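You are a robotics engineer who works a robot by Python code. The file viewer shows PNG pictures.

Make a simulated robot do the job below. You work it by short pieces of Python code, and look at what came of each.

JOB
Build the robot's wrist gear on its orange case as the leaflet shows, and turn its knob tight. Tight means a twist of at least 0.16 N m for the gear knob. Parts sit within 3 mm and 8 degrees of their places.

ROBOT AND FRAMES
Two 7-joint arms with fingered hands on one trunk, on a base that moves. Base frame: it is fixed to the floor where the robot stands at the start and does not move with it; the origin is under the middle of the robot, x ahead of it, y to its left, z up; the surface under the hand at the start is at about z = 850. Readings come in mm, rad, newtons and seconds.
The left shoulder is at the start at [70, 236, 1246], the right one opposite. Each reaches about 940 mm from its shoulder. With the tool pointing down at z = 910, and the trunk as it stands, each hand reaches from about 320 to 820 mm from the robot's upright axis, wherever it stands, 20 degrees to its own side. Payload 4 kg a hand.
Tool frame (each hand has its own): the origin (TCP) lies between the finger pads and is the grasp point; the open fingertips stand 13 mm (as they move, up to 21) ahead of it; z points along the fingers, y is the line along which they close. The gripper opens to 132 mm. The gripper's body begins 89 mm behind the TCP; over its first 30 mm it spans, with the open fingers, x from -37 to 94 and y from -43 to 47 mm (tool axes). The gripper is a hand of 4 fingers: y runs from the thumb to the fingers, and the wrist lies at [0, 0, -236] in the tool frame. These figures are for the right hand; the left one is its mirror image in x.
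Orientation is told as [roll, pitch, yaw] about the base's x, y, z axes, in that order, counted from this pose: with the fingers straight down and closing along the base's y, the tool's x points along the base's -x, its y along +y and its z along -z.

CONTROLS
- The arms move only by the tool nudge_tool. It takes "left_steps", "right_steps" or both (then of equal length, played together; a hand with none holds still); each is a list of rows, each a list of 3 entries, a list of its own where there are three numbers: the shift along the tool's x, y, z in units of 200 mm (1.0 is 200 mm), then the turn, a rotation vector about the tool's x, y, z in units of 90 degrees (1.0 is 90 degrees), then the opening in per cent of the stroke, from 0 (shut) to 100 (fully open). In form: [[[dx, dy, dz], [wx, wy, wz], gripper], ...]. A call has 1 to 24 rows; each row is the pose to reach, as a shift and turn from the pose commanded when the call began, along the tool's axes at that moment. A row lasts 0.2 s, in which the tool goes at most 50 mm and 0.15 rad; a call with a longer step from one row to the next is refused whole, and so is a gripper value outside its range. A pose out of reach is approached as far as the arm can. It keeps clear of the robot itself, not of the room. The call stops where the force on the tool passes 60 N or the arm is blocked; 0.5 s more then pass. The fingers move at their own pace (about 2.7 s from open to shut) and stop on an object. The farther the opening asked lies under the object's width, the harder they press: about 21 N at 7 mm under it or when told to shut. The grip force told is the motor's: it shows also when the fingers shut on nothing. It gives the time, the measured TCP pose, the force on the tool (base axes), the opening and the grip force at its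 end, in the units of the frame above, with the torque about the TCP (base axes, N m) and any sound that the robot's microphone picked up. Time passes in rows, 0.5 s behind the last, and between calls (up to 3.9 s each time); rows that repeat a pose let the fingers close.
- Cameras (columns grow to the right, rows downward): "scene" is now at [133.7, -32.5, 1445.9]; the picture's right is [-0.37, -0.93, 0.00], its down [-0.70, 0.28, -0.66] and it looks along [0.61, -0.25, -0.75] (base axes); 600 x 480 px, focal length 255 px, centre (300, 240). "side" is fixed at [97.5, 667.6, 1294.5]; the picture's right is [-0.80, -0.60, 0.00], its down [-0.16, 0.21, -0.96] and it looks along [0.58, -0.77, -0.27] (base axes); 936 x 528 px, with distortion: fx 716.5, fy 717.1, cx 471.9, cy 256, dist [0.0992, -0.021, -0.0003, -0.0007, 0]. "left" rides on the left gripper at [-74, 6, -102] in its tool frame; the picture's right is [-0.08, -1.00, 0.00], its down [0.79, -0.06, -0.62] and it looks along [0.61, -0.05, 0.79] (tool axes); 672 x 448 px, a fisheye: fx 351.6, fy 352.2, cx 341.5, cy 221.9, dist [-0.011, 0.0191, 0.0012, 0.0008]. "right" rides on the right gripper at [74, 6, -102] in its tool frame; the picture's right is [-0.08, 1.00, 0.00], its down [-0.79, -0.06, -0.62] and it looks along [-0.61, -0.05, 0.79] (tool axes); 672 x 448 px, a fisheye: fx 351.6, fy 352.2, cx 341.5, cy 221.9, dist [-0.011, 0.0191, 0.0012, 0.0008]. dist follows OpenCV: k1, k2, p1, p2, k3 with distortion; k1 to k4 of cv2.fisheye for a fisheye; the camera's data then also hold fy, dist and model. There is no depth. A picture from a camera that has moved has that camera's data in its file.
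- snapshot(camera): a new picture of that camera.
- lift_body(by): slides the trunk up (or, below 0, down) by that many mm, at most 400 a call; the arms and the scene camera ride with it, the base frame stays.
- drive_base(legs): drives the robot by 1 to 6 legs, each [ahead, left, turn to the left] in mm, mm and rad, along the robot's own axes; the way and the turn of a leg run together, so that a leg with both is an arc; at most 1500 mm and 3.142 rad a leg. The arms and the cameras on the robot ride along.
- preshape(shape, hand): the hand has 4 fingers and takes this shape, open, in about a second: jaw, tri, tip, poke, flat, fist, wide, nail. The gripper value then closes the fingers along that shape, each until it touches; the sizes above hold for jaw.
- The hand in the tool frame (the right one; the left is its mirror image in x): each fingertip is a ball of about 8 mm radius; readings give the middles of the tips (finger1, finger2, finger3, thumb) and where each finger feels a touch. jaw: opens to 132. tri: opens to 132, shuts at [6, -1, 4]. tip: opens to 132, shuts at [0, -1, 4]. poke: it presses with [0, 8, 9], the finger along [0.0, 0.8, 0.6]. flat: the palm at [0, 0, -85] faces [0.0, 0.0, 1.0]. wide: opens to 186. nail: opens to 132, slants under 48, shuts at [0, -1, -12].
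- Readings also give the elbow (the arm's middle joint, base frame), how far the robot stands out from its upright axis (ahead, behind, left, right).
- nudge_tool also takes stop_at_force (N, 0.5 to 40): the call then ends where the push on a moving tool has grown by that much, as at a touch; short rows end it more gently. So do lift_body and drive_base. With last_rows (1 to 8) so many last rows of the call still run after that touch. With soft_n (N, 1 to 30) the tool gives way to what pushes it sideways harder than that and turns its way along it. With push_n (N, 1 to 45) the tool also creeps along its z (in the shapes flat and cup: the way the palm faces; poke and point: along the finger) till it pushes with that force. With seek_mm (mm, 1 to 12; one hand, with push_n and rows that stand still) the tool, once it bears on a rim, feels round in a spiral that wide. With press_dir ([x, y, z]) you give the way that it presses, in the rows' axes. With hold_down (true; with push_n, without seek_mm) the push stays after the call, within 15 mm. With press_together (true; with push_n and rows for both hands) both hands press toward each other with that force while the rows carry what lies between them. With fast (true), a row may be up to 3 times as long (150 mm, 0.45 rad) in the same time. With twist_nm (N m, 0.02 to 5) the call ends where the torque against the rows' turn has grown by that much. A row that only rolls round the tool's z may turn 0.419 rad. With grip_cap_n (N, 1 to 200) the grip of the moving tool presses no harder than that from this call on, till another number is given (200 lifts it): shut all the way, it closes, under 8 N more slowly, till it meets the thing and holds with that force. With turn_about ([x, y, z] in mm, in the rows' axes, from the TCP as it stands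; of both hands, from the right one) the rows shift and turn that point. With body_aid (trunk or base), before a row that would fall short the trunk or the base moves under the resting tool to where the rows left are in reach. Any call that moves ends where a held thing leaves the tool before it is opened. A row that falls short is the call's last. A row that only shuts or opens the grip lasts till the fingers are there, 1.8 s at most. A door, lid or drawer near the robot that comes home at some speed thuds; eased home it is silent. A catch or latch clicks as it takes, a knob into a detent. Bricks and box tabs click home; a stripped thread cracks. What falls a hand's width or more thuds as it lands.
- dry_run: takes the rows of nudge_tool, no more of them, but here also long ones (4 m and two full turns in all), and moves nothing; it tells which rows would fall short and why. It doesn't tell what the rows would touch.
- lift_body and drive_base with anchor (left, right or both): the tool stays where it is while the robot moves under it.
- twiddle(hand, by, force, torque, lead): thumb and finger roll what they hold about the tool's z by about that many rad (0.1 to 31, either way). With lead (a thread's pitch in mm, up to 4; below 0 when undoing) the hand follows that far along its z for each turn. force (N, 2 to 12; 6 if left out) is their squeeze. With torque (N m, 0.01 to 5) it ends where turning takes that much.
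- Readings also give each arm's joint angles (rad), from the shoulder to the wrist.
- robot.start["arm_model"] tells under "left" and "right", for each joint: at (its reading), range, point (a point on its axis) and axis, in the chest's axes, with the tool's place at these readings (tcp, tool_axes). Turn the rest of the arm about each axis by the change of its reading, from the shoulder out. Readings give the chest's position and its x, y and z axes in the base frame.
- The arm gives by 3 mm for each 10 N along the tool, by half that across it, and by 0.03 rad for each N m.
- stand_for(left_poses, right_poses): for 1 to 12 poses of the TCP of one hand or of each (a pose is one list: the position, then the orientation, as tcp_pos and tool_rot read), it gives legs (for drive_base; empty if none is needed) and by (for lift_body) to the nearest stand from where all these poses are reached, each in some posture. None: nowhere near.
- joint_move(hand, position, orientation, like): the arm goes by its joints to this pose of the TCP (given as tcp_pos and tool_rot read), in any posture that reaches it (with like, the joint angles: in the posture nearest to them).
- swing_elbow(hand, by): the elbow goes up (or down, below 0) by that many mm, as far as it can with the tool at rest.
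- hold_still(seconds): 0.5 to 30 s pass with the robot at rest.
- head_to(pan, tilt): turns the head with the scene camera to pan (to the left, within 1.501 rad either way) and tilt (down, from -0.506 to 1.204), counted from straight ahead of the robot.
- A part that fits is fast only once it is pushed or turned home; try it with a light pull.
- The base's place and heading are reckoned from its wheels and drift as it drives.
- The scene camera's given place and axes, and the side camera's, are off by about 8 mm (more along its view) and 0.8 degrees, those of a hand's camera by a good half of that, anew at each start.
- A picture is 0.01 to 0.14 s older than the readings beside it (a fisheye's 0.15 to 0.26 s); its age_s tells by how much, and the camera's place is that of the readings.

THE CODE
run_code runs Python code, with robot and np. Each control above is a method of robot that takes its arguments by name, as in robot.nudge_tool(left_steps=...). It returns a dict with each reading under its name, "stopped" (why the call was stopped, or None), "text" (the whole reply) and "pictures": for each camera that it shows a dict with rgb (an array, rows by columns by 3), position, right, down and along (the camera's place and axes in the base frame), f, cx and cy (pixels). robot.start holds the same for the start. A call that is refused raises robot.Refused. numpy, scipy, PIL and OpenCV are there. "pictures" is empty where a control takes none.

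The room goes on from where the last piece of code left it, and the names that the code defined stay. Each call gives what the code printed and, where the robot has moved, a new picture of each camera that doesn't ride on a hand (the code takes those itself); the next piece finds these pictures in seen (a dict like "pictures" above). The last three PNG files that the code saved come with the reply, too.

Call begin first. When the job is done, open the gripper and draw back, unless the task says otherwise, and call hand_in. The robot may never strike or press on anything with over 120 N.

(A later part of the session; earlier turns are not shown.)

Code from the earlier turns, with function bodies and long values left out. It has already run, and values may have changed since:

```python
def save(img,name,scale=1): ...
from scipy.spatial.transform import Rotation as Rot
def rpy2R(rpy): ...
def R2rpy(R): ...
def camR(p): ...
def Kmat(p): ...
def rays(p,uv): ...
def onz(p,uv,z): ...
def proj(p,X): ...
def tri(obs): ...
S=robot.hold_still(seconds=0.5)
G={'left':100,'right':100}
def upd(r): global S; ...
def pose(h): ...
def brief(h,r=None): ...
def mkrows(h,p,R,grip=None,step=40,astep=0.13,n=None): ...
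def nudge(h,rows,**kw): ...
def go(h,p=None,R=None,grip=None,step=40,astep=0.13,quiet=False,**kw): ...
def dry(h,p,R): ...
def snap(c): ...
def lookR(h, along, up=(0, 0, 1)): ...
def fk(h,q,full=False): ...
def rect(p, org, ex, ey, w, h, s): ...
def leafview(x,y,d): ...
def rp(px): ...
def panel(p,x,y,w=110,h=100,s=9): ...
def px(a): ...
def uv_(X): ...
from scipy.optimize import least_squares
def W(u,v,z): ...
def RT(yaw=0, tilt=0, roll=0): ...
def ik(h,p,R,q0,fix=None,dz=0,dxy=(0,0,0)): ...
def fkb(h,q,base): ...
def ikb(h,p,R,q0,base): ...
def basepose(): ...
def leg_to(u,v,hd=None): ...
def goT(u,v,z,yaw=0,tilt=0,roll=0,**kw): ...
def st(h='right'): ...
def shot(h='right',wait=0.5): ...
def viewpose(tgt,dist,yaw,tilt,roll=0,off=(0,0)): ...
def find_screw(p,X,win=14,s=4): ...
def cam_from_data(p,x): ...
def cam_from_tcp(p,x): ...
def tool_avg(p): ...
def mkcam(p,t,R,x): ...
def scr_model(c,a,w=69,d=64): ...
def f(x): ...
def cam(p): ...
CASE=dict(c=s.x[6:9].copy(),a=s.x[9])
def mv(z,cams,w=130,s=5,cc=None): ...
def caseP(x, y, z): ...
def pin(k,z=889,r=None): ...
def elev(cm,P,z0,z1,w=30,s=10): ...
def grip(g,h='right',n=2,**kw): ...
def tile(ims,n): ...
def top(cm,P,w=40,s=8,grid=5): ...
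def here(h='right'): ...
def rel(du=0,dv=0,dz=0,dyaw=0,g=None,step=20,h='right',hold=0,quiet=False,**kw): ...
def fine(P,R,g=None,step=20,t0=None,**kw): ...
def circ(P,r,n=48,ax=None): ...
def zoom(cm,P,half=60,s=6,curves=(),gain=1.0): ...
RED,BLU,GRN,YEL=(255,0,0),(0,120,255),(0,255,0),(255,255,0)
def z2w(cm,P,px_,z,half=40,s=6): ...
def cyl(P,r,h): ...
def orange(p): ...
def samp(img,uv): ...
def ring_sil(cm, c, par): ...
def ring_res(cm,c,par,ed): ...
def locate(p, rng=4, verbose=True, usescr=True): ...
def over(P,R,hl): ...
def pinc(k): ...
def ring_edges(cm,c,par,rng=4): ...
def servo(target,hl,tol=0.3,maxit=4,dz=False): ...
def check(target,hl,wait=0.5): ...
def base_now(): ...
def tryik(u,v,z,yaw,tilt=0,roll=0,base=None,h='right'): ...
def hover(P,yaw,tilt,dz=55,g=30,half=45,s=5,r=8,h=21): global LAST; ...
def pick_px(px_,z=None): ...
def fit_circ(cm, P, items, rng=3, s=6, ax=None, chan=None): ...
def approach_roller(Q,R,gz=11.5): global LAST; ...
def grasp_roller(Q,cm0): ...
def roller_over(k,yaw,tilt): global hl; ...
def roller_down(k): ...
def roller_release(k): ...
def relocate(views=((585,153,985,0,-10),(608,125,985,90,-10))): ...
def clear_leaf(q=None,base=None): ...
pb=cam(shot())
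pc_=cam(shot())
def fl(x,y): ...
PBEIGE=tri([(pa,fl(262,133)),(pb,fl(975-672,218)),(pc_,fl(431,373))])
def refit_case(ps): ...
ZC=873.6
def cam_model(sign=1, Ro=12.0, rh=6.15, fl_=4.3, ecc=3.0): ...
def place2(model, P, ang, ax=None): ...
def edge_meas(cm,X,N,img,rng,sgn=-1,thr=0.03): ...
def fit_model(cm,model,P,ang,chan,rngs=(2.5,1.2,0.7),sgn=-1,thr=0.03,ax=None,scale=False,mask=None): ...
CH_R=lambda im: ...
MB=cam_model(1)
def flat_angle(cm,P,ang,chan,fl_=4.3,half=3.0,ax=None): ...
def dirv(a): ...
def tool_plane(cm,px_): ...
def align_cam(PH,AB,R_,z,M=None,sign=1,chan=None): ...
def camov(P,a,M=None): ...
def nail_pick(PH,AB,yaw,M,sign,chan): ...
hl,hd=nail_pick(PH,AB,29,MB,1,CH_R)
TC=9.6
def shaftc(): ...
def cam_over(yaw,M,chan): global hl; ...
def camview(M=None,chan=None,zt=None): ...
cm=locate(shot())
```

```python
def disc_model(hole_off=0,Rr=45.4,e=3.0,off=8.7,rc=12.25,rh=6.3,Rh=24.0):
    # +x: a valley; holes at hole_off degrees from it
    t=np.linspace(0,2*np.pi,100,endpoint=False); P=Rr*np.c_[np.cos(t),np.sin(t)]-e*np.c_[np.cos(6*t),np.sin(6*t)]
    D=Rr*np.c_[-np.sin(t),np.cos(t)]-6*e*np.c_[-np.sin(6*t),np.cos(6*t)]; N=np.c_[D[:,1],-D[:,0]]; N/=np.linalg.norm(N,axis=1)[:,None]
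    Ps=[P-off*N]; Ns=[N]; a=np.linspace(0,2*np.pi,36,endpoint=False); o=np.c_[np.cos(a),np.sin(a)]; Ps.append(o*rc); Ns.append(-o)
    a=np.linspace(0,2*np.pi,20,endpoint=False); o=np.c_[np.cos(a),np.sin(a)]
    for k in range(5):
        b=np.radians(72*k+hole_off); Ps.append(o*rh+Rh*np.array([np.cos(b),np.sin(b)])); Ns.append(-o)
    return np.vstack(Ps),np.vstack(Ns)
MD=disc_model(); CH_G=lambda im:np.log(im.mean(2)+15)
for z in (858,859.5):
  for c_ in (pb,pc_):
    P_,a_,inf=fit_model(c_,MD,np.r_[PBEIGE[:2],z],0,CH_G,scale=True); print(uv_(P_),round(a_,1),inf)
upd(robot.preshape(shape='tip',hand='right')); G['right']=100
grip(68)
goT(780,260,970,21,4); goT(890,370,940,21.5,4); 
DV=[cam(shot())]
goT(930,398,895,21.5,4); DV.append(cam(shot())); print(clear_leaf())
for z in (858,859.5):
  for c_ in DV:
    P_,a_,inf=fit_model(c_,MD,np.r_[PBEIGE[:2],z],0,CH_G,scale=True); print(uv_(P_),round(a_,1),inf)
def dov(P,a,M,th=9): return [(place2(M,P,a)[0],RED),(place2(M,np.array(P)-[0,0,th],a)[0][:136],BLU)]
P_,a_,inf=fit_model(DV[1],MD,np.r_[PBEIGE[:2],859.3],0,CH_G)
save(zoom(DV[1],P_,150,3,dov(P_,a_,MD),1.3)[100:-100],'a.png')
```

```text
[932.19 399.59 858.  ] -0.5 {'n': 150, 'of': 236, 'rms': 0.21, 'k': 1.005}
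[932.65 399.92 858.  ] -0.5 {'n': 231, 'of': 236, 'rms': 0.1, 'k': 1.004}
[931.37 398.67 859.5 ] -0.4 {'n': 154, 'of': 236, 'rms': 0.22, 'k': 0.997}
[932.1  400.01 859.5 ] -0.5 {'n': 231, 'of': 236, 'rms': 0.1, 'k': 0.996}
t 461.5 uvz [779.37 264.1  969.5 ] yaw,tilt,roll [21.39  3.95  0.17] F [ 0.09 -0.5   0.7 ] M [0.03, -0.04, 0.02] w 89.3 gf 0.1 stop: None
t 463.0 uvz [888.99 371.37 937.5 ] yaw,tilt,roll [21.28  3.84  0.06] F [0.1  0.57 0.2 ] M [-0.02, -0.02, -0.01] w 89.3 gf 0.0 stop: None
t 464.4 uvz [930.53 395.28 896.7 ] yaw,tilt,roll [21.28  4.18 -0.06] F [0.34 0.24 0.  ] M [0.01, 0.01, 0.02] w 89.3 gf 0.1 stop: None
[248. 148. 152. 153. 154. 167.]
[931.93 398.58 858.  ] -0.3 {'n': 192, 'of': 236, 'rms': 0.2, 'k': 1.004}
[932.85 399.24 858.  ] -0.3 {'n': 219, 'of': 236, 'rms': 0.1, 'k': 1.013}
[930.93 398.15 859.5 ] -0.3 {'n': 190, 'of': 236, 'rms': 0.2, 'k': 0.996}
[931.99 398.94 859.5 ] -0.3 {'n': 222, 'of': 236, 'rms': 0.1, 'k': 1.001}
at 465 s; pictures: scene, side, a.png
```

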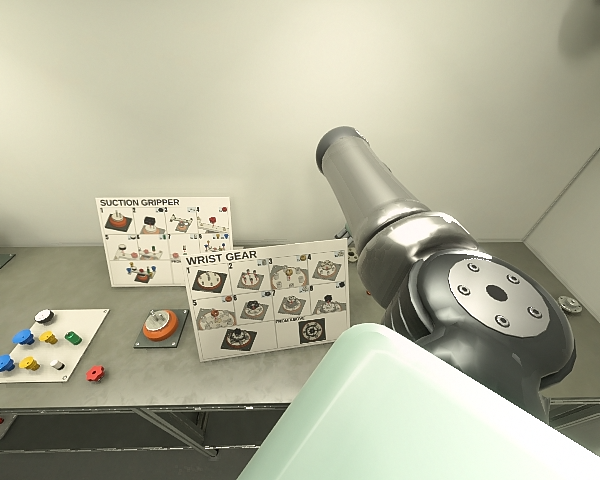

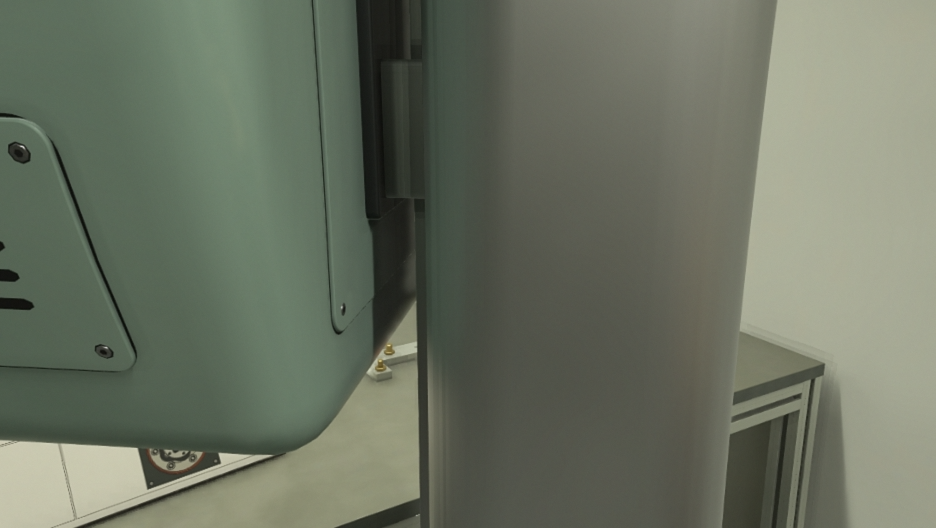

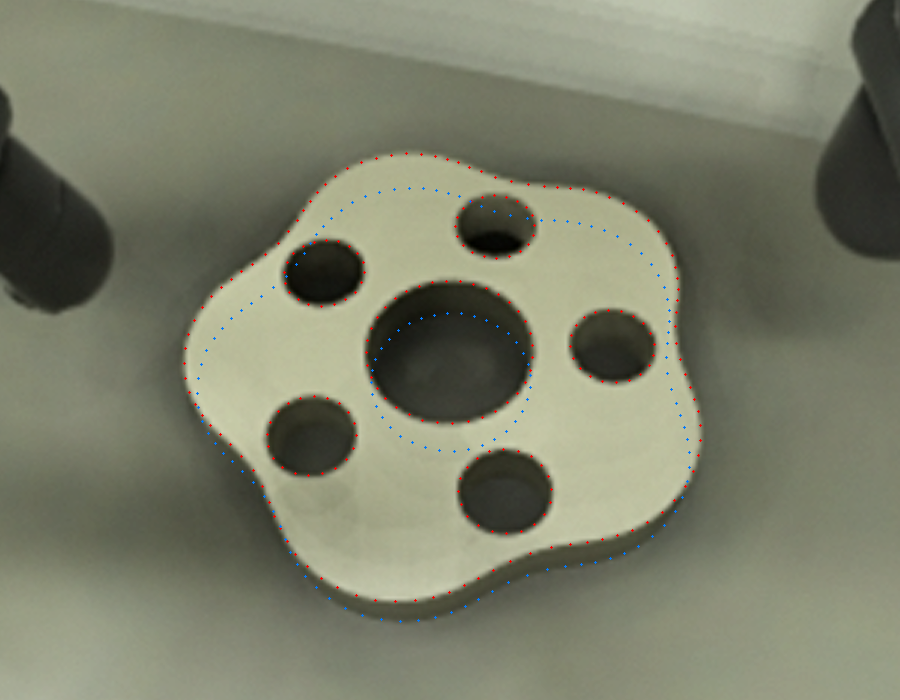

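```python
ZD=859.1; TD=8.8
PD,AD=P_.copy(),a_; PD[2]=ZD
def disc_down(PD,AD,R_,yoff,M,chan,sgn=-1,thr=0.03):
    ctr=np.array([0,yoff,4.5])
    cm=cam(shot()); PD,AD,inf=fit_model(cm,M,PD,AD,chan,sgn=sgn,thr=thr); print(uv_(PD),round(AD,1),inf)
    fine(np.r_[(PD-R_@ctr)[:2],875],R_,t0=(cm['t'],cm['R']),step=6,stop_at_force=4)
    for it in range(3):
        cm=cam(shot()); PD,AD,inf=fit_model(cm,M,PD,AD,chan,sgn=sgn,thr=thr); e=uv_(PD-cm['t']-cm['R']@ctr); print(uv_(PD),round(AD,1),inf,'err',e)
        if it==0: rel(e[0],e[1],867-cm['t'][2],step=3,stop_at_force=4,quiet=True)
        elif it==1 and np.hypot(e[0],e[1])>0.7: rel(e[0],e[1],0,quiet=True)
        else: break
    rel(dz=-7,step=1,stop_at_force=3)
    cm=cam(shot()); PD,AD,inf=fit_model(cm,M,PD,AD,chan,sgn=sgn,thr=thr); print('down',uv_(cm['t']),S['right_mean force'],'disc in tool',cm['R'].T@(PD-cm['t']))
    return PD,AD,cm
grip(64)
PD,AD,cm=disc_down(PD,AD,RT(21.5,4),-3,MD,CH_G)
save(cm['rgb'][::-1,::-1].copy(),'a.png',1.2)
```

```text
[932.28 399.2  859.1 ] -0.3 {'n': 212, 'of': 236, 'rms': 0.11, 'k': 1.0}
t 467.6 uvz [931.03 399.77 874.6 ] yaw,tilt,roll [21.34  4.18  0.11] F [ 0.01 -1.39 -0.5 ] M [-0.03, 0.02, 0.03] w 84.7 gf 0.1 stop: None
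[931.94 398.16 859.1 ] -0.5 {'n': 218, 'of': 236, 'rms': 0.1, 'k': 1.0} err [ -0.85   1.02 -10.95]
[931.14 400.46 859.1 ] -0.4 {'n': 226, 'of': 236, 'rms': 0.1, 'k': 1.0} err [ 0.15  0.2  -3.21]
t 471.0 uvz [930.21 402.13 863.8 ] yaw,tilt,roll [21.39  4.35 -0.06] F [ 0.41 -0.49  1.5 ] M [0.0, -0.02, -0.02] w 85.0 gf 0.2 stop: stopped in row 4 (right hand): the force on the tool changed by as much as was asked; the commanded pose now lies on the row's line, as far along as the tool got
    ['right_touch: [-, [4.8, 53.1, 13.2], -, -]', "stopped in row 4 (right hand): the force on the tool changed by as much as was asked; the commanded pose now lies on the row's line, as far along as the tool got"]
down [930.16 402.03 864.07] [0.18, 0.07, 1.0] disc in tool [-0.66 -3.04  5.04]
at 471 s; pictures: scene, side, a.png
```

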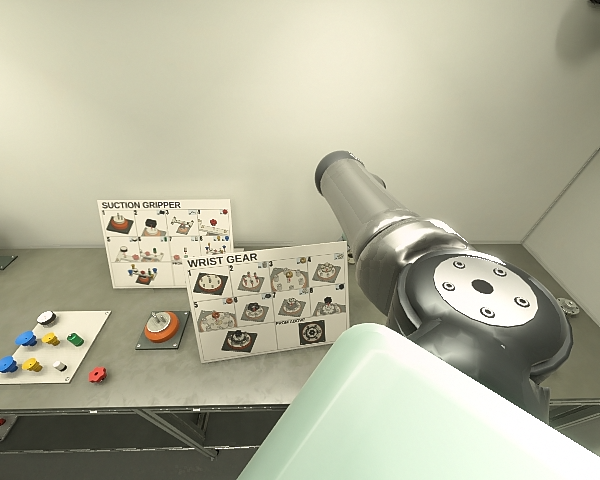

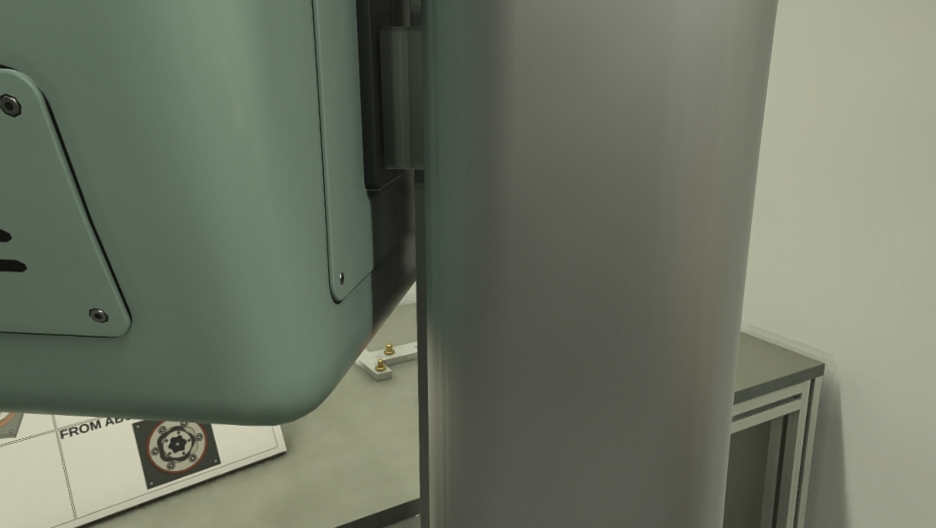

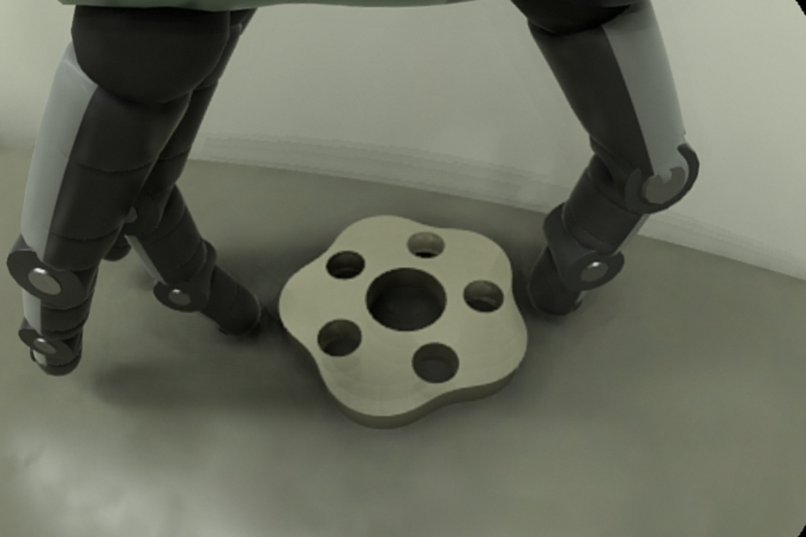

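```python
grip(G['right'],n=4,push_n=5); st(); print(S['right_fingertips'])
grip(40,n=3,grip_cap_n=6,push_n=5); st(); print(S['right_fingertips'])
cm1=cam(shot()); P1,a1_,inf=fit_model(cm1,MD,PD,AD,CH_G,scale=True); hl=cm1['R'].T@(P1-cm1['t']); print(uv_(cm1['t']),hl,a1_,inf,S['right_mean force'])
save(zoom(cm1,P1,170,2.6,dov(P1,a1_,MD),1.3)[170:-170],'a.png')
```

```text
t 472.4 uvz [930.16 402.54 863.6 ] yaw,tilt,roll [21.39  4.18  0.34] F [-0.15 -0.17  5.4 ] M [0.28, 0.0, 0.02] w 84.8 gf 0.0 stop: None
    ['right_touch: [-, [6.1, 53.3, 14.4], -, -]']
[[22.9, 101.6, -12.4], [0.2, 49.7, 5.0], [-23.2, 99.1, -8.9], [-0.4, -51.9, 3.9]]
t 473.7 uvz [930.9  402.29 864.1 ] yaw,tilt,roll [21.51  3.9   0.17] F [-0.83  0.75  3.8 ] M [0.24, 0.01, 0.01] w 67.9 gf 6.0 stop: None
    ['right_touch: [-, [2.0, 38.5, 9.1], -, [-0.7, -38.6, 3.6]]']
[[22.8, 95.0, -5.1], [-0.6, 41.5, 4.4], [-23.7, 95.0, -4.9], [0.7, -44.9, 3.4]]
[930.16 402.13 863.9 ] [-0.93 -3.03  4.86] -0.12223760096447123 {'n': 220, 'of': 236, 'rms': 0.1, 'k': 0.999} [-0.68, 1.21, 3.98]
at 474 s; pictures: scene, side, a.png
```

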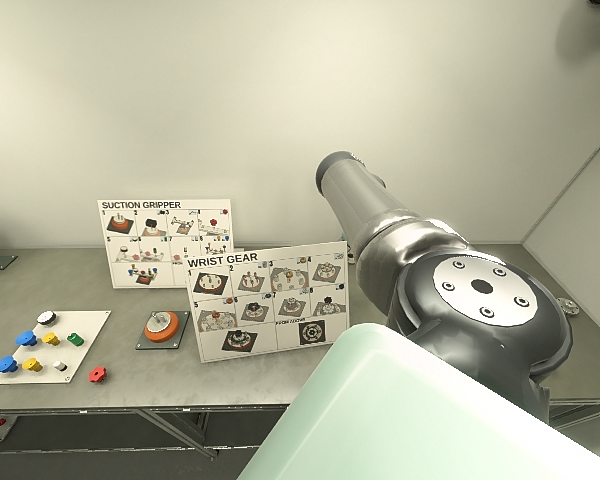

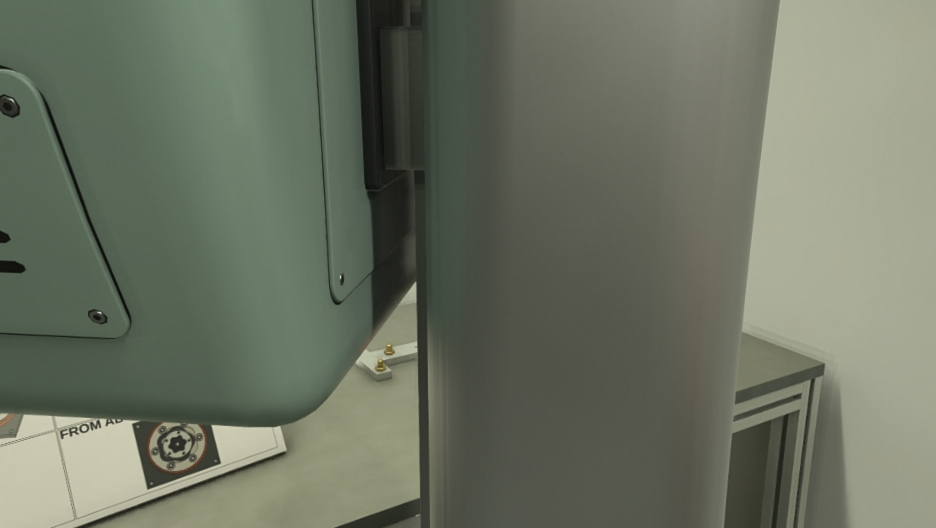

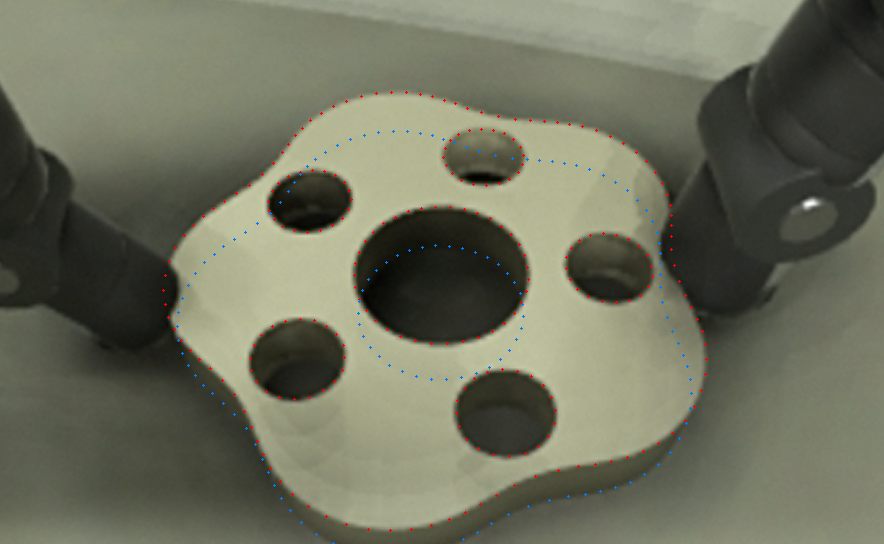

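```python
def frame(P,ang): e=dirv(ang); return np.array(P,float),np.c_[e,np.cross([0,0,1],e),[0,0,1]]
def pts6(M,F,dz=0): return F[0]+M[0]@F[1][:,:2].T+dz*F[1][:,2], M[1]@F[1][:,:2].T
def fit6(cm,M,F,chan,rngs=(2.0,1.0,0.7),sgn=-1,thr=0.03,zsig=1.0):
    img=chan(cm['rgb'].astype(np.float32)); P,Rm=F[0].copy(),F[1].copy(); P00=P.copy()
    for rng in rngs:
        X,N=pts6(M,(P,Rm)); t,w,ok=edge_meas(cm,X,N,img,rng,sgn,thr); Y=(X+t[:,None]*N)[ok]; o=cm['position']; d=Y-o
        def f(x):
            R2=Rot.from_rotvec(x[3:]).as_matrix()@Rm; P2=P+x[:3]; n=R2[:,2]; Z=o+d*(((P2-o)@n)/(d@n))[:,None]
            return np.r_[(((Z-P2)@R2[:,:2]-M[0][ok])*M[1][ok]).sum(1)/0.15,(P2[2]-P00[2])/zsig]
        s=least_squares(f,np.zeros(6),loss='cauchy',x_scale=[1,1,1,.02,.02,.02]); P=P+s.x[:3]; Rm=Rot.from_rotvec(s.x[3:]).as_matrix()@Rm
    return (P,Rm),dict(n=int((abs(s.fun[:-1])<2.3).sum()),of=len(ok),rms=round(float(np.median(abs(s.fun))*0.15),2))
def to_tool(cm,F): return cm['R'].T@(F[0]-cm['t']),cm['R'].T@F[1]
def to_world(cm,H): return cm['t']+cm['R']@H[0],cm['R']@H[1]
def fstr(F): 
    n=uv_(F[1][:,2]); e=uv_(F[1][:,0]); return f"pos {uv_(F[0])} ang {np.degrees(np.arctan2(e[1],e[0])):.1f} lean(u,v) {np.degrees(n[:2])}"
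def dov6(F,M,th=8.8): return [(pts6(M,F)[0],RED),(pts6(M,F,-th)[0][:136],BLU)]
F1,inf=fit6(cm1,MD,frame(P1,a1_),CH_G,zsig=0.3); print(fstr(F1),inf); HD=to_tool(cm1,F1); print(HD[0])
rel(dz=12,step=3); print(S['right_fingertips'])
cm2=cam(shot(wait=1.5)); F2,inf=fit6(cm2,MD,to_world(cm2,HD),CH_G); print(fstr(F2),inf,to_tool(cm2,F2)[0],S['right_mean force']); st()
save(zoom(cm2,F2[0],170,2.6,dov6(F2,MD),1.3)[170:-140],'a.png')
```

```text
pos [932.51 399.83 858.95] ang -0.2 lean(u,v) [-0.13  0.25] {'n': 220, 'of': 236, 'rms': 0.1}
[-1.02 -3.01  5.02]
t 475.4 uvz [929.72 401.73 874.1 ] yaw,tilt,roll [21.51  3.95 -0.17] F [ 0.89 -0.08 -2.8 ] M [0.04, 0.0, 0.01] w 80.7 gf 5.9 stop: None
    ['right_touch: [-, [-0.4, 34.8, 5.4], -, [-1.3, -37.7, 4.7]]']
[[23.0, 77.1, 2.8], [0.1, 40.7, 4.4], [-22.8, 81.2, 3.3], [0.4, -45.2, 4.0]]
pos [933.02 398.99 868.48] ang -0.3 lean(u,v) [-0.51  1.18] {'n': 226, 'of': 236, 'rms': 0.1} [-1.16 -3.38  5.  ] [-0.02, 0.03, -2.33]
t 476.9 uvz [929.7 401.5 873.8] yaw,tilt,roll [21.51  3.95 -0.17] F [-0.35  0.08 -2.3 ] M [0.05, 0.01, 0.0] w 80.7 gf 6.0 stop: None
    ['right_touch: [-, [-1.4, 35.3, 4.9], -, [-0.7, -38.7, 3.7]]']
at 477 s; pictures: scene, side, a.png
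```

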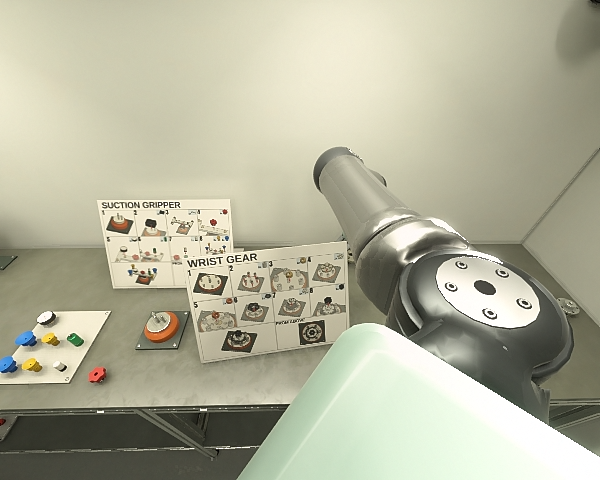

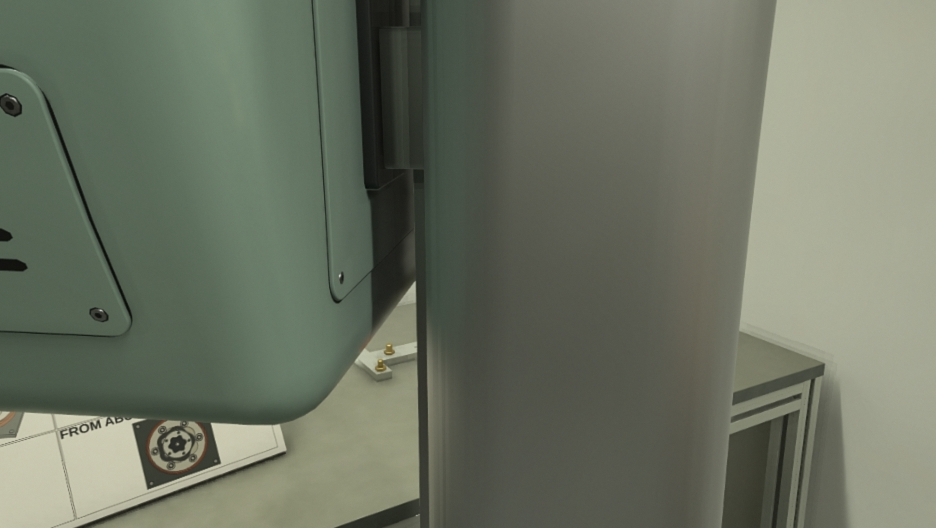

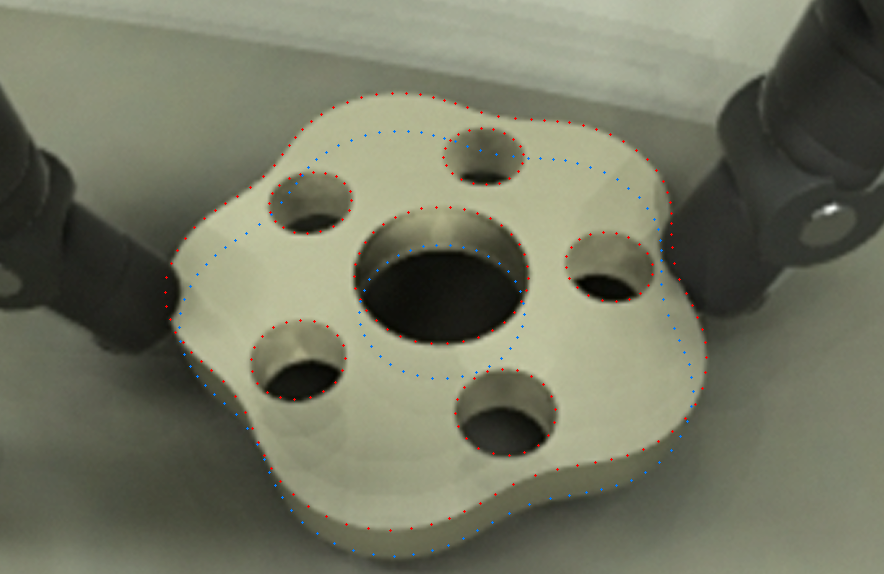

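```python
def held(M=None,chan=None,loc=False,wait=0.5,**kw):
    global HD
    M=M or MD; chan=chan or CH_G
    p=shot(wait=wait); cm=locate(p,verbose=False) if loc else cam(p); F,inf=fit6(cm,M,to_world(cm,HD),chan,**kw); HD=to_tool(cm,F)
    print('t',S['clock'],fstr(F),inf,'in tool',HD[0],'mF',uv_(np.array(S['right_mean force'])) if 'right_mean force' in S else '','gf',S['right_gripper_force']); return cm,F
HD=to_tool(cm2,F2)
for i in range(3): cm,F=held(wait=2)
print(S['right_fingertips'])
```

```text
t 478.9 pos [933.08 399.02 868.46] ang -0.2 lean(u,v) [-0.52  1.17] {'n': 223, 'of': 236, 'rms': 0.1} in tool [-1.18 -3.38  5.02] mF [-0.16 -0.17 -2.13] gf 5.6
t 480.9 pos [933.08 399.03 868.45] ang -0.2 lean(u,v) [-0.52  1.15] {'n': 224, 'of': 236, 'rms': 0.1} in tool [-1.18 -3.37  5.03] mF [ 0.01 -0.03 -2.34] gf 6.3
t 482.9 pos [933.04 399.01 868.52] ang -0.2 lean(u,v) [-0.46  1.18] {'n': 223, 'of': 236, 'rms': 0.1} in tool [-1.13 -3.38  4.96] mF [-0.01  0.04 -2.29] gf 6.1
[[23.0, 77.1, 2.8], [0.1, 40.7, 4.4], [-22.8, 81.2, 3.3], [0.4, -45.2, 4.0]]
at 483 s; pictures: scene, side
```

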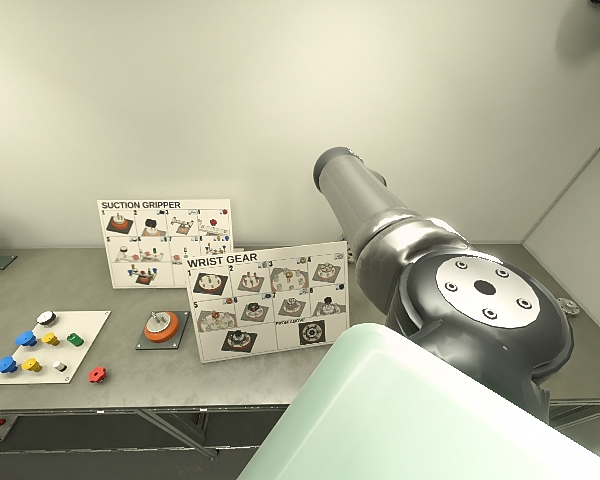

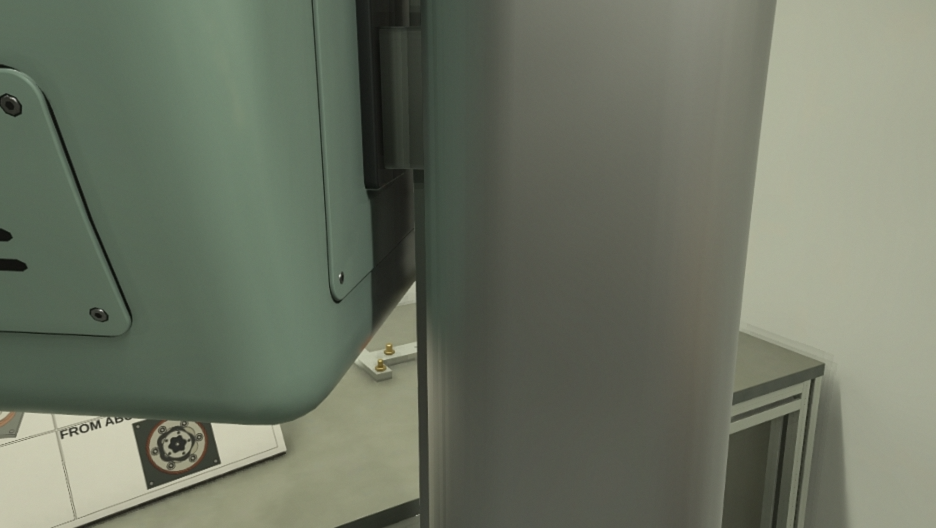

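```python
goT(860,345,888,35,4,step=10,astep=0.06); held()
goT(850,345,888,80,4,step=10,astep=0.06); held(); print(clear_leaf())
goT(600,335,888,85,4,step=14,astep=0.06); held(); print(S['right_fingertips'],S['right_joint angles'])
```

```text
t 485.3 uvz [859.68 344.21 887.1 ] yaw,tilt,roll [35.09  3.78  0.23] F [ 0.28 -0.43 -1.9 ] M [0.04, 0.01, 0.01] w 80.7 gf 5.6 stop: None
    ['right_touch: [-, [-1.2, 34.2, 4.5], -, [-0.7, -38.1, 3.9]]']
t 485.8 pos [863.43 342.83 882.02] ang 13.4 lean(u,v) [-0.44  0.9 ] {'n': 227, 'of': 236, 'rms': 0.1} in tool [-1.17 -3.4   5.12] mF [ 0.19  0.14 -2.25] gf 5.6
t 489.0 uvz [849.6  345.53 889.  ] yaw,tilt,roll [80.18  3.84 -0.11] F [ 1.23  0.7  -1.  ] M [-0.02, 0.03, 0.02] w 80.7 gf 5.7 stop: None
    ['right_touch: [-, [-1.6, 34.3, 4.7], -, [-0.8, -37.6, 4.0]]']
t 489.5 pos [854.46 347.06 883.78] ang 58.5 lean(u,v) [-1.15  0.03] {'n': 218, 'of': 236, 'rms': 0.1} in tool [-1.15 -3.41  5.19] mF [ 0.12  0.06 -2.34] gf 6.1
[199. 135. 154. 153. 176. 130.]
t 493.9 uvz [601.86 335.03 889.1 ] yaw,tilt,roll [84.99  4.13 -0.17] F [-1.3   0.57 -2.5 ] M [-0.03, -0.02, -0.02] w 80.7 gf 6.1 stop: None
    ['right_touch: [-, [-1.6, 35.1, 4.1], -, [-1.0, -37.6, 3.9]]']
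t 494.4 pos [605.03 336.45 882.86] ang 63.4 lean(u,v) [-1.31 -0.33] {'n': 190, 'of': 236, 'rms': 0.11} in tool [-1.32 -3.47  5.56] mF [-0.11  0.01 -2.41] gf 5.9
[[23.0, 77.1, 2.8], [0.1, 40.7, 4.4], [-22.8, 81.2, 3.3], [0.4, -45.2, 4.0]] [1.431, 0.545, 2.204, 2.154, 1.23, -0.398, -0.124]
at 494 s; pictures: scene, side
```

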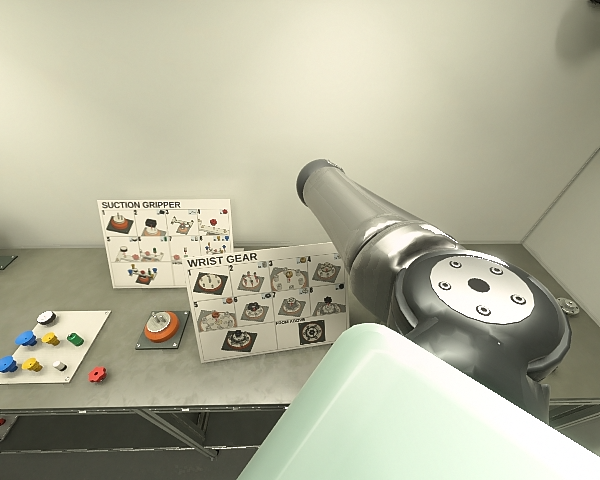

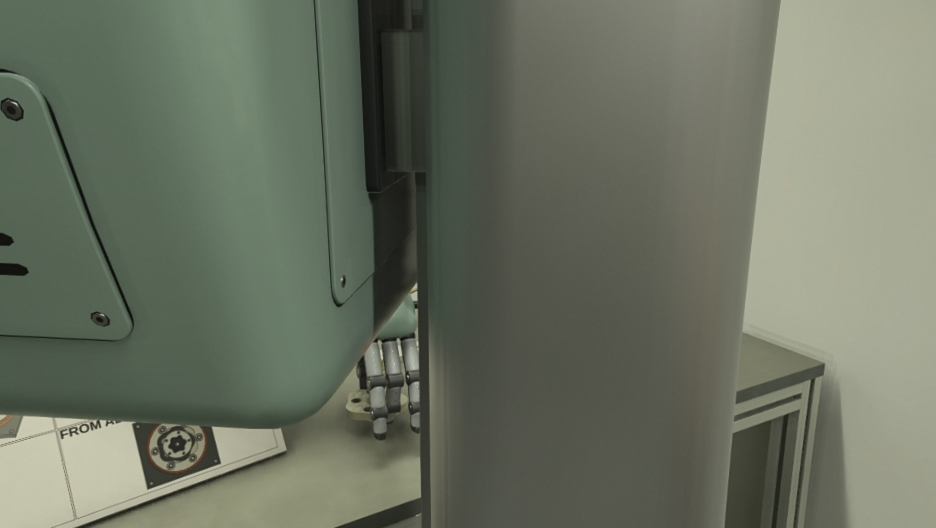

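```python
cm,F=held(wait=1)
goT(600,330,886,148.8,4,step=10,astep=0.07); cm,F=held(); cm,F=held(wait=1); print(S['right_fingertips'],S['right_joint angles'])
save(zoom(cm,F[0],170,2.6,dov6(F,MD),1.1)[170:-140],'a.png')
```

```text
t 495.4 pos [605.04 336.48 882.8 ] ang 63.4 lean(u,v) [-1.28 -0.36] {'n': 193, 'of': 236, 'rms': 0.1} in tool [-1.35 -3.47  5.62] mF [ 0.   -0.17 -2.39] gf 5.7
t 498.9 uvz [599.87 329.42 883.7 ] yaw,tilt,roll [148.65   4.24   0.17] F [ 0.16  1.24 -3.  ] M [-0.02, -0.02, 0.01] w 80.7 gf 5.6 stop: None
    ['right_touch: [-, [-1.0, 35.4, 4.9], -, [-0.8, -38.3, 3.8]]']
t 499.4 pos [599.52 332.88 878.64] ang 127.2 lean(u,v) [-0.29 -0.95] {'n': 193, 'of': 236, 'rms': 0.1} in tool [-1.35 -3.45  5.61] mF [ 0.02  0.32 -2.14] gf 5.7
t 500.4 pos [599.69 332.9  878.82] ang 127.2 lean(u,v) [-0.34 -0.91] {'n': 191, 'of': 236, 'rms': 0.09} in tool [-1.22 -3.47  5.43] mF [-0.34  0.17 -2.27] gf 6.1
[[23.0, 77.1, 2.8], [0.1, 40.7, 4.4], [-22.8, 81.2, 3.3], [0.4, -45.2, 4.0]] [1.367, 0.469, 2.175, 2.107, 1.244, -0.347, -1.126]
at 500 s; pictures: scene, side, a.png
```

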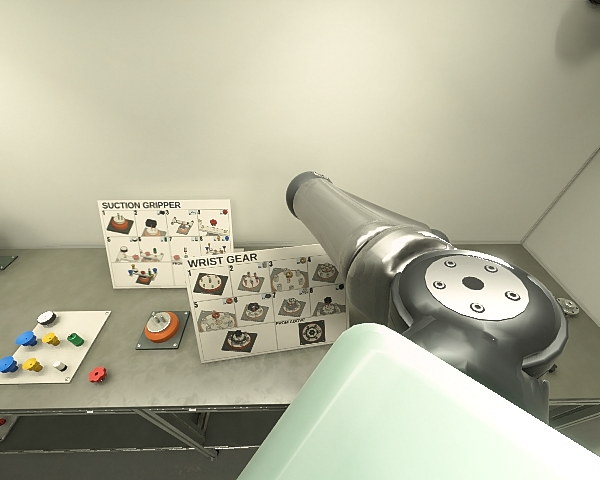

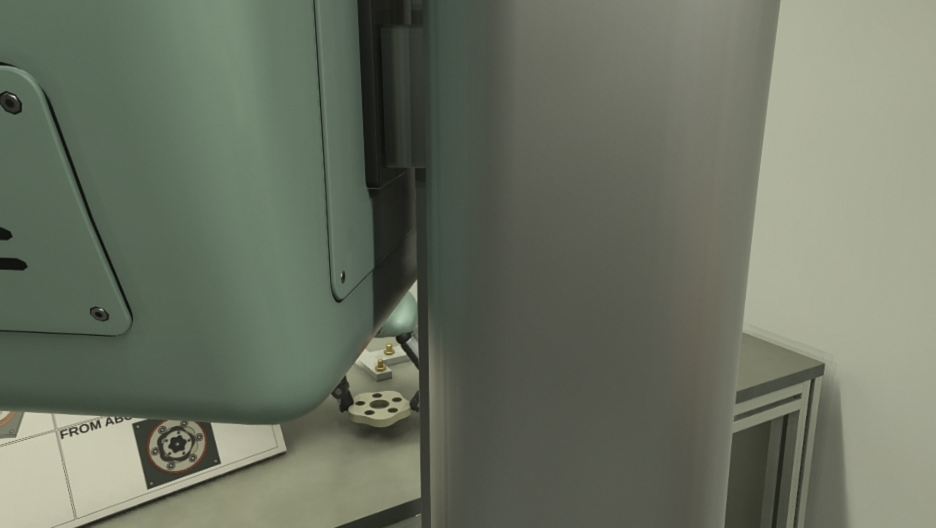

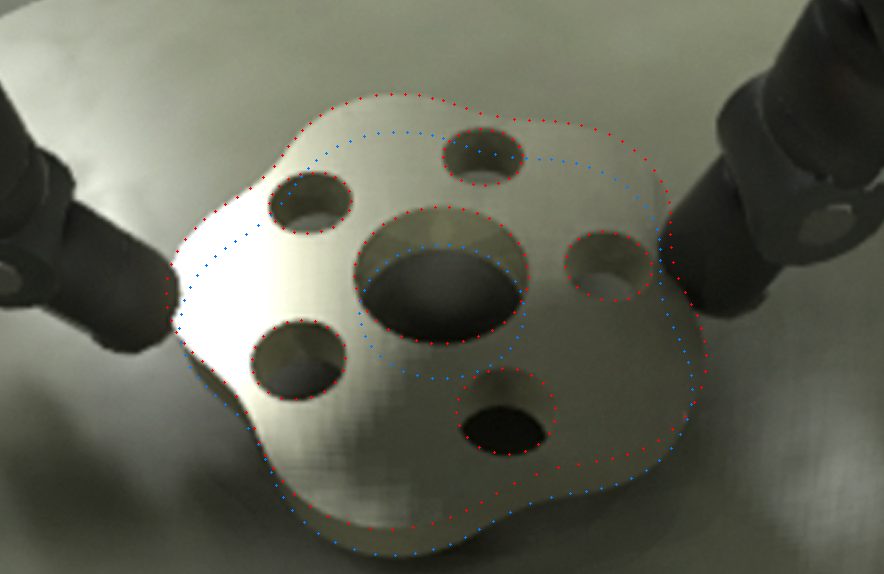

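```python
HD=(np.array([-1.17,-3.39,5.05]),HD[1]); HD0=HD
def tool_for(F,H): R=F[1]@H[1].T; return F[0]-R@H[0],R
def disc_target(x,z,ang): return frame(caseP(x,0,z),ang+np.degrees(CASE['a']))
def disc_servo(Ft,M,chan,maxit=3,tol=0.35,**kw):
    for it in range(maxit+1):
        p=shot(); cm=locate(p,verbose=(it==0)); F,inf=fit6(cm,M,to_world(cm,HD0),chan,zsig=0.1,**kw); H=to_tool(cm,F)
        e=uv_(Ft[0]-F[0]); w=np.degrees(uv_(Rot.from_matrix(Ft[1]@F[1].T).as_rotvec())); print('  err',e,'rot',w,inf,H[0])
        if (np.hypot(e[0],e[1])<tol and abs(e[2])<1 and np.abs(w).max()<0.6) or it==maxit: break
        t,R=tool_for(Ft,H)
        if np.abs(w).max()<0.6: rel(*e,quiet=True)
        else:
            d=cm['R'].T@(t-cm['t']); ww=Rot.from_matrix(cm['R'].T@R).as_rotvec(); nudge('right',[[(d*k/2/200).tolist(),(ww*k/2/(np.pi/2)).tolist(),G['right']] for k in (1,2)])
    return cm,F
rel(dz=62,step=7,quiet=True)
t,R_=tool_for(disc_target(3,941,126),HD); go('right',t,R_,step=12,quiet=True); st()
cm,F=disc_servo(disc_target(3,938,126),MD,CH_G,maxit=1,tol=1)
rel(dz=-31,step=4,stop_at_force=3)
cm,F=disc_servo(disc_target(3,897+TD,126),MD,CH_G)
def rollc(): return [(circ(pin(k,894),8,24),GRN) for k in range(6)]
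save(zoom(cm,F[0],200,2.4,dov6(F,MD)+rollc(),1.1)[150:-100],'a.png')
```

```text
t 507.0 uvz [612.37 146.47 945.1 ] yaw,tilt,roll [148.02   4.18   0.63] F [-0.84 -0.33 -1.5 ] M [-0.01, 0.01, 0.0] w 80.6 gf 5.7 stop: None
    ['right_touch: [-, [-0.9, 35.2, 6.3], -, [-1.2, -38.1, 3.5]]']
locate: ring pts 47 screws [0, 2] shift [-0.05 -0.62  0.12] rot [-0.    0.02  0.02] rms 0.5
  err [-0.08  2.03 -1.12] rot [-0.34  0.07 -0.03] {'n': 147, 'of': 236, 'rms': 0.1} [-1.06 -3.49  5.55]
  err [-0.58 -0.08  0.68] rot [-0.28  0.15 -0.08] {'n': 151, 'of': 236, 'rms': 0.1} [-1.01 -3.5   5.47]
t 510.4 uvz [612.84 148.27 911.4 ] yaw,tilt,roll [148.13   4.18   0.63] F [ 0.17 -0.15 -2.3 ] M [-0.02, 0.05, 0.02] w 80.6 gf 5.8 stop: None
    ['right_touch: [-, [-1.1, 34.9, 6.6], -, [-0.5, -37.3, 3.9]]']
locate: ring pts 37 screws [0, 1, 2] shift [-0.06 -0.64  0.09] rot [ 0.    0.03 -0.  ] rms 0.42
  err [-0.21  0.17 -0.13] rot [-0.41  0.3  -0.14] {'n': 153, 'of': 236, 'rms': 0.1} [-1.26 -3.52  5.83]
at 511 s; pictures: scene, side, a.png
```

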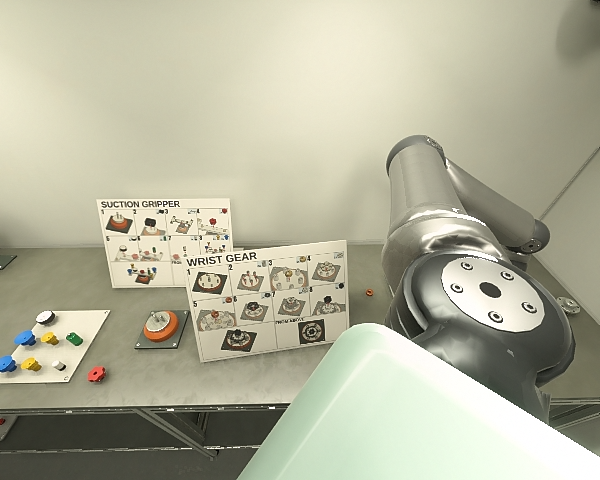

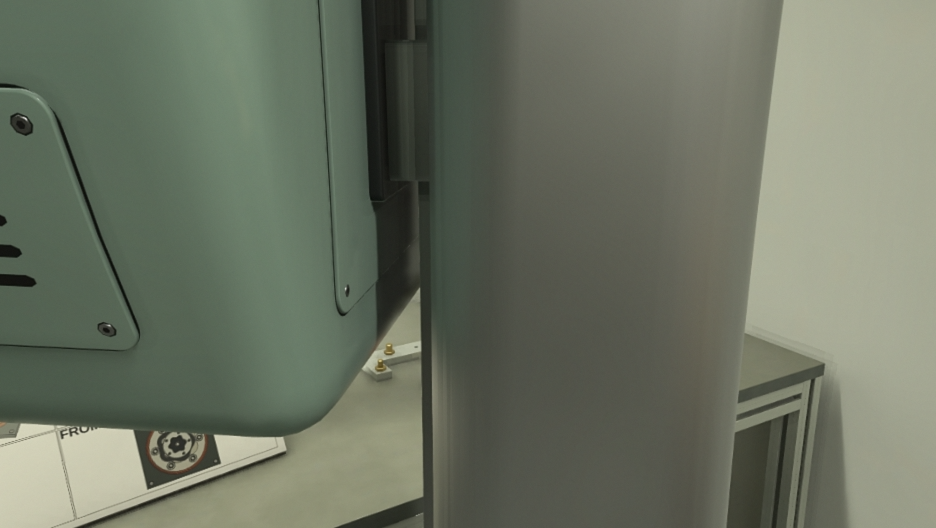

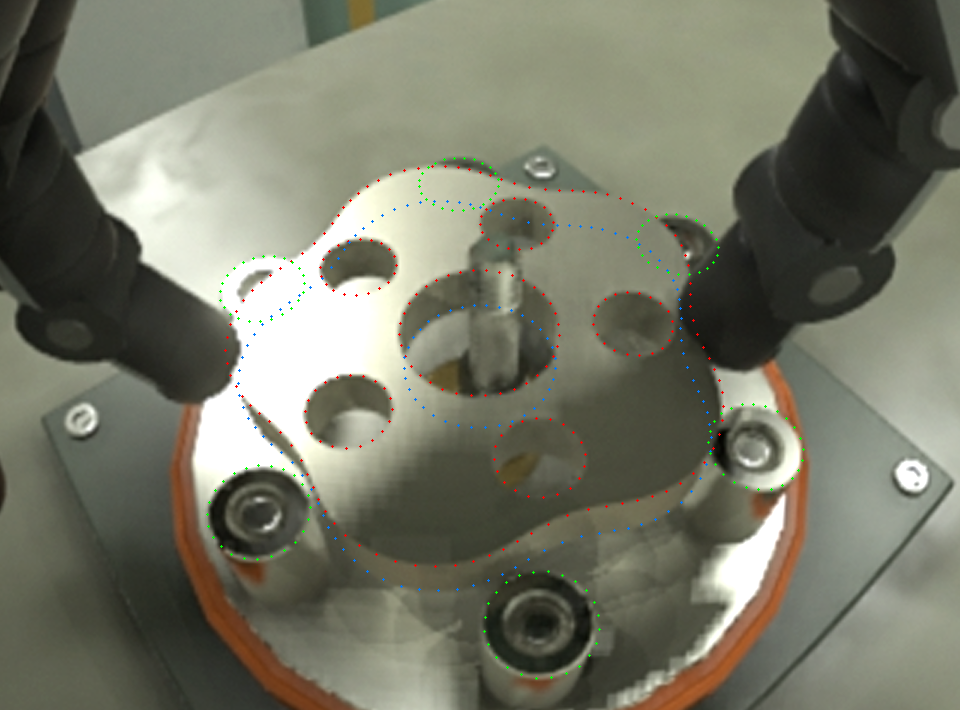

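```python
def disc_check(Ft,M,chan,show=True,**kw):
    p=shot(); cm=locate(p,verbose=False); F,inf=fit6(cm,M,to_world(cm,HD0),chan,zsig=0.3,**kw); H=to_tool(cm,F)
    print('  err',uv_(Ft[0]-F[0]),'rot',np.degrees(uv_(Rot.from_matrix(Ft[1]@F[1].T).as_rotvec())),inf,H[0],'mF',uv_(np.array(S['right_mean force'])))
    if show: save(zoom(cm,F[0],180,2.2,dov6(F,M),1.1)[130:-90],'a.png')
    return cm,F
FT=disc_target(3,ZC+TD,126)
r=rel(dz=-11,step=1,stop_at_force=2.5)
cm,F=disc_check(FT,MD,CH_G)
```

```text
t 513.7 uvz [610.87 150.29 900.3 ] yaw,tilt,roll [148.02   4.18   0.63] F [-0.52 -0.31 -2.5 ] M [-0.02, 0.01, 0.02] w 80.7 gf 6.0 stop: None
    ['right_touch: [-, [-1.0, 34.6, 6.0], -, [-1.7, -37.3, 4.1]]']
  err [  0.45  -0.68 -12.06] rot [-0.38  0.2  -0.11] {'n': 149, 'of': 236, 'rms': 0.09} [-1.23 -3.45  5.9 ] mF [ 0.1 -0.2 -2. ]
at 514 s; pictures: scene, side, a.png
```

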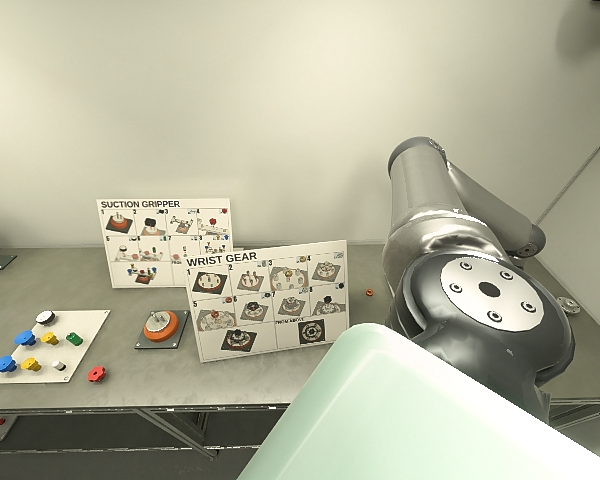

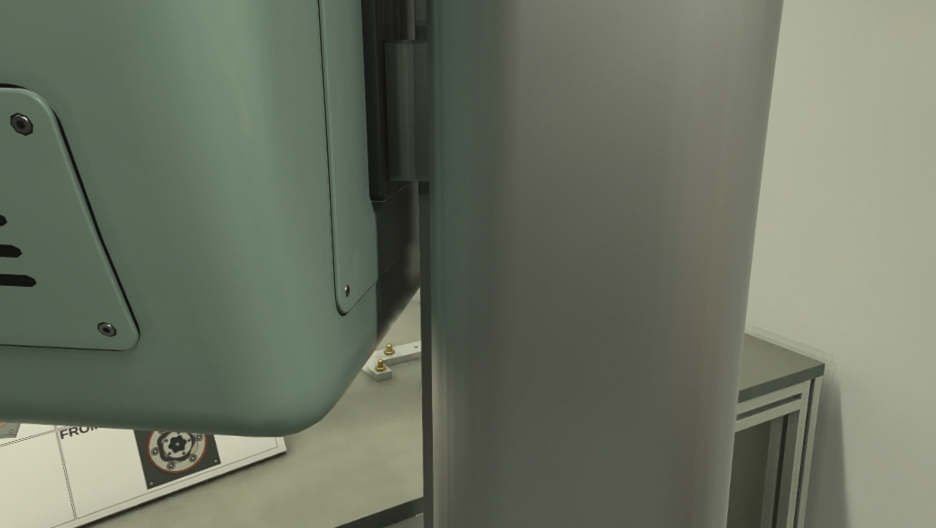

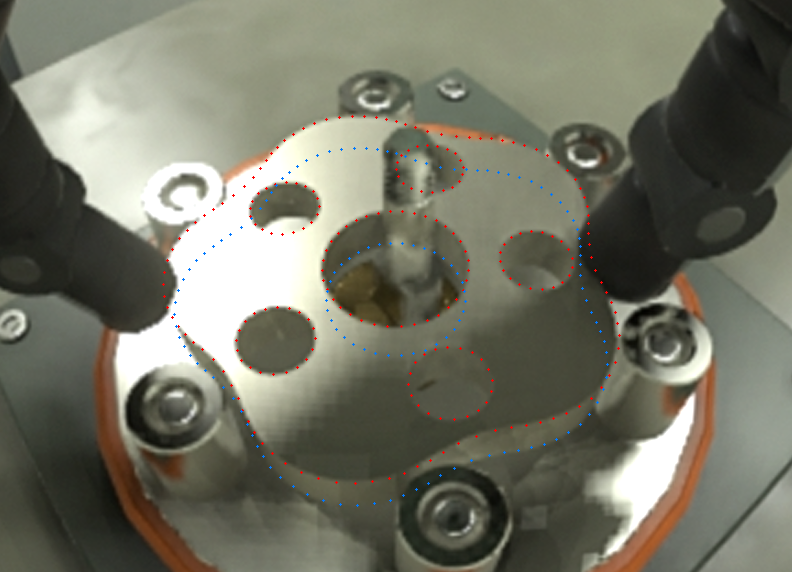

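```python
rel(du=0.3,dv=-0.5,dz=-1,quiet=True)
r=rel(dz=-13,step=0.8,stop_at_force=3.5)
cm,F=disc_check(FT,MD,CH_G)
```

```text
t 518.3 uvz [613.26 148.86 890.1 ] yaw,tilt,roll [148.13   4.18   0.52] F [ 0.19  0.61 -2.  ] M [0.03, -0.05, 0.0] w 80.6 gf 6.2 stop: stopped in row 15 (right hand): the force on the tool changed by as much as was asked; the commanded pose now lies on the row's line, as far along as the tool got
    ['right_touch: [-, [-1.1, 36.1, 5.7], -, [-0.1, -39.0, 6.3]]', "stopped in row 15 (right hand): the force on the tool changed by as much as was asked; the commanded pose now lies on the row's line, as far along as the tool got"]
  err [ 0.01 -0.43 -0.91] rot [-0.58  0.45  0.18] {'n': 145, 'of': 236, 'rms': 0.11} [-1.36 -3.4   6.06] mF [-0.12  0.33 -1.07]
at 519 s; pictures: scene, side, a.png
```

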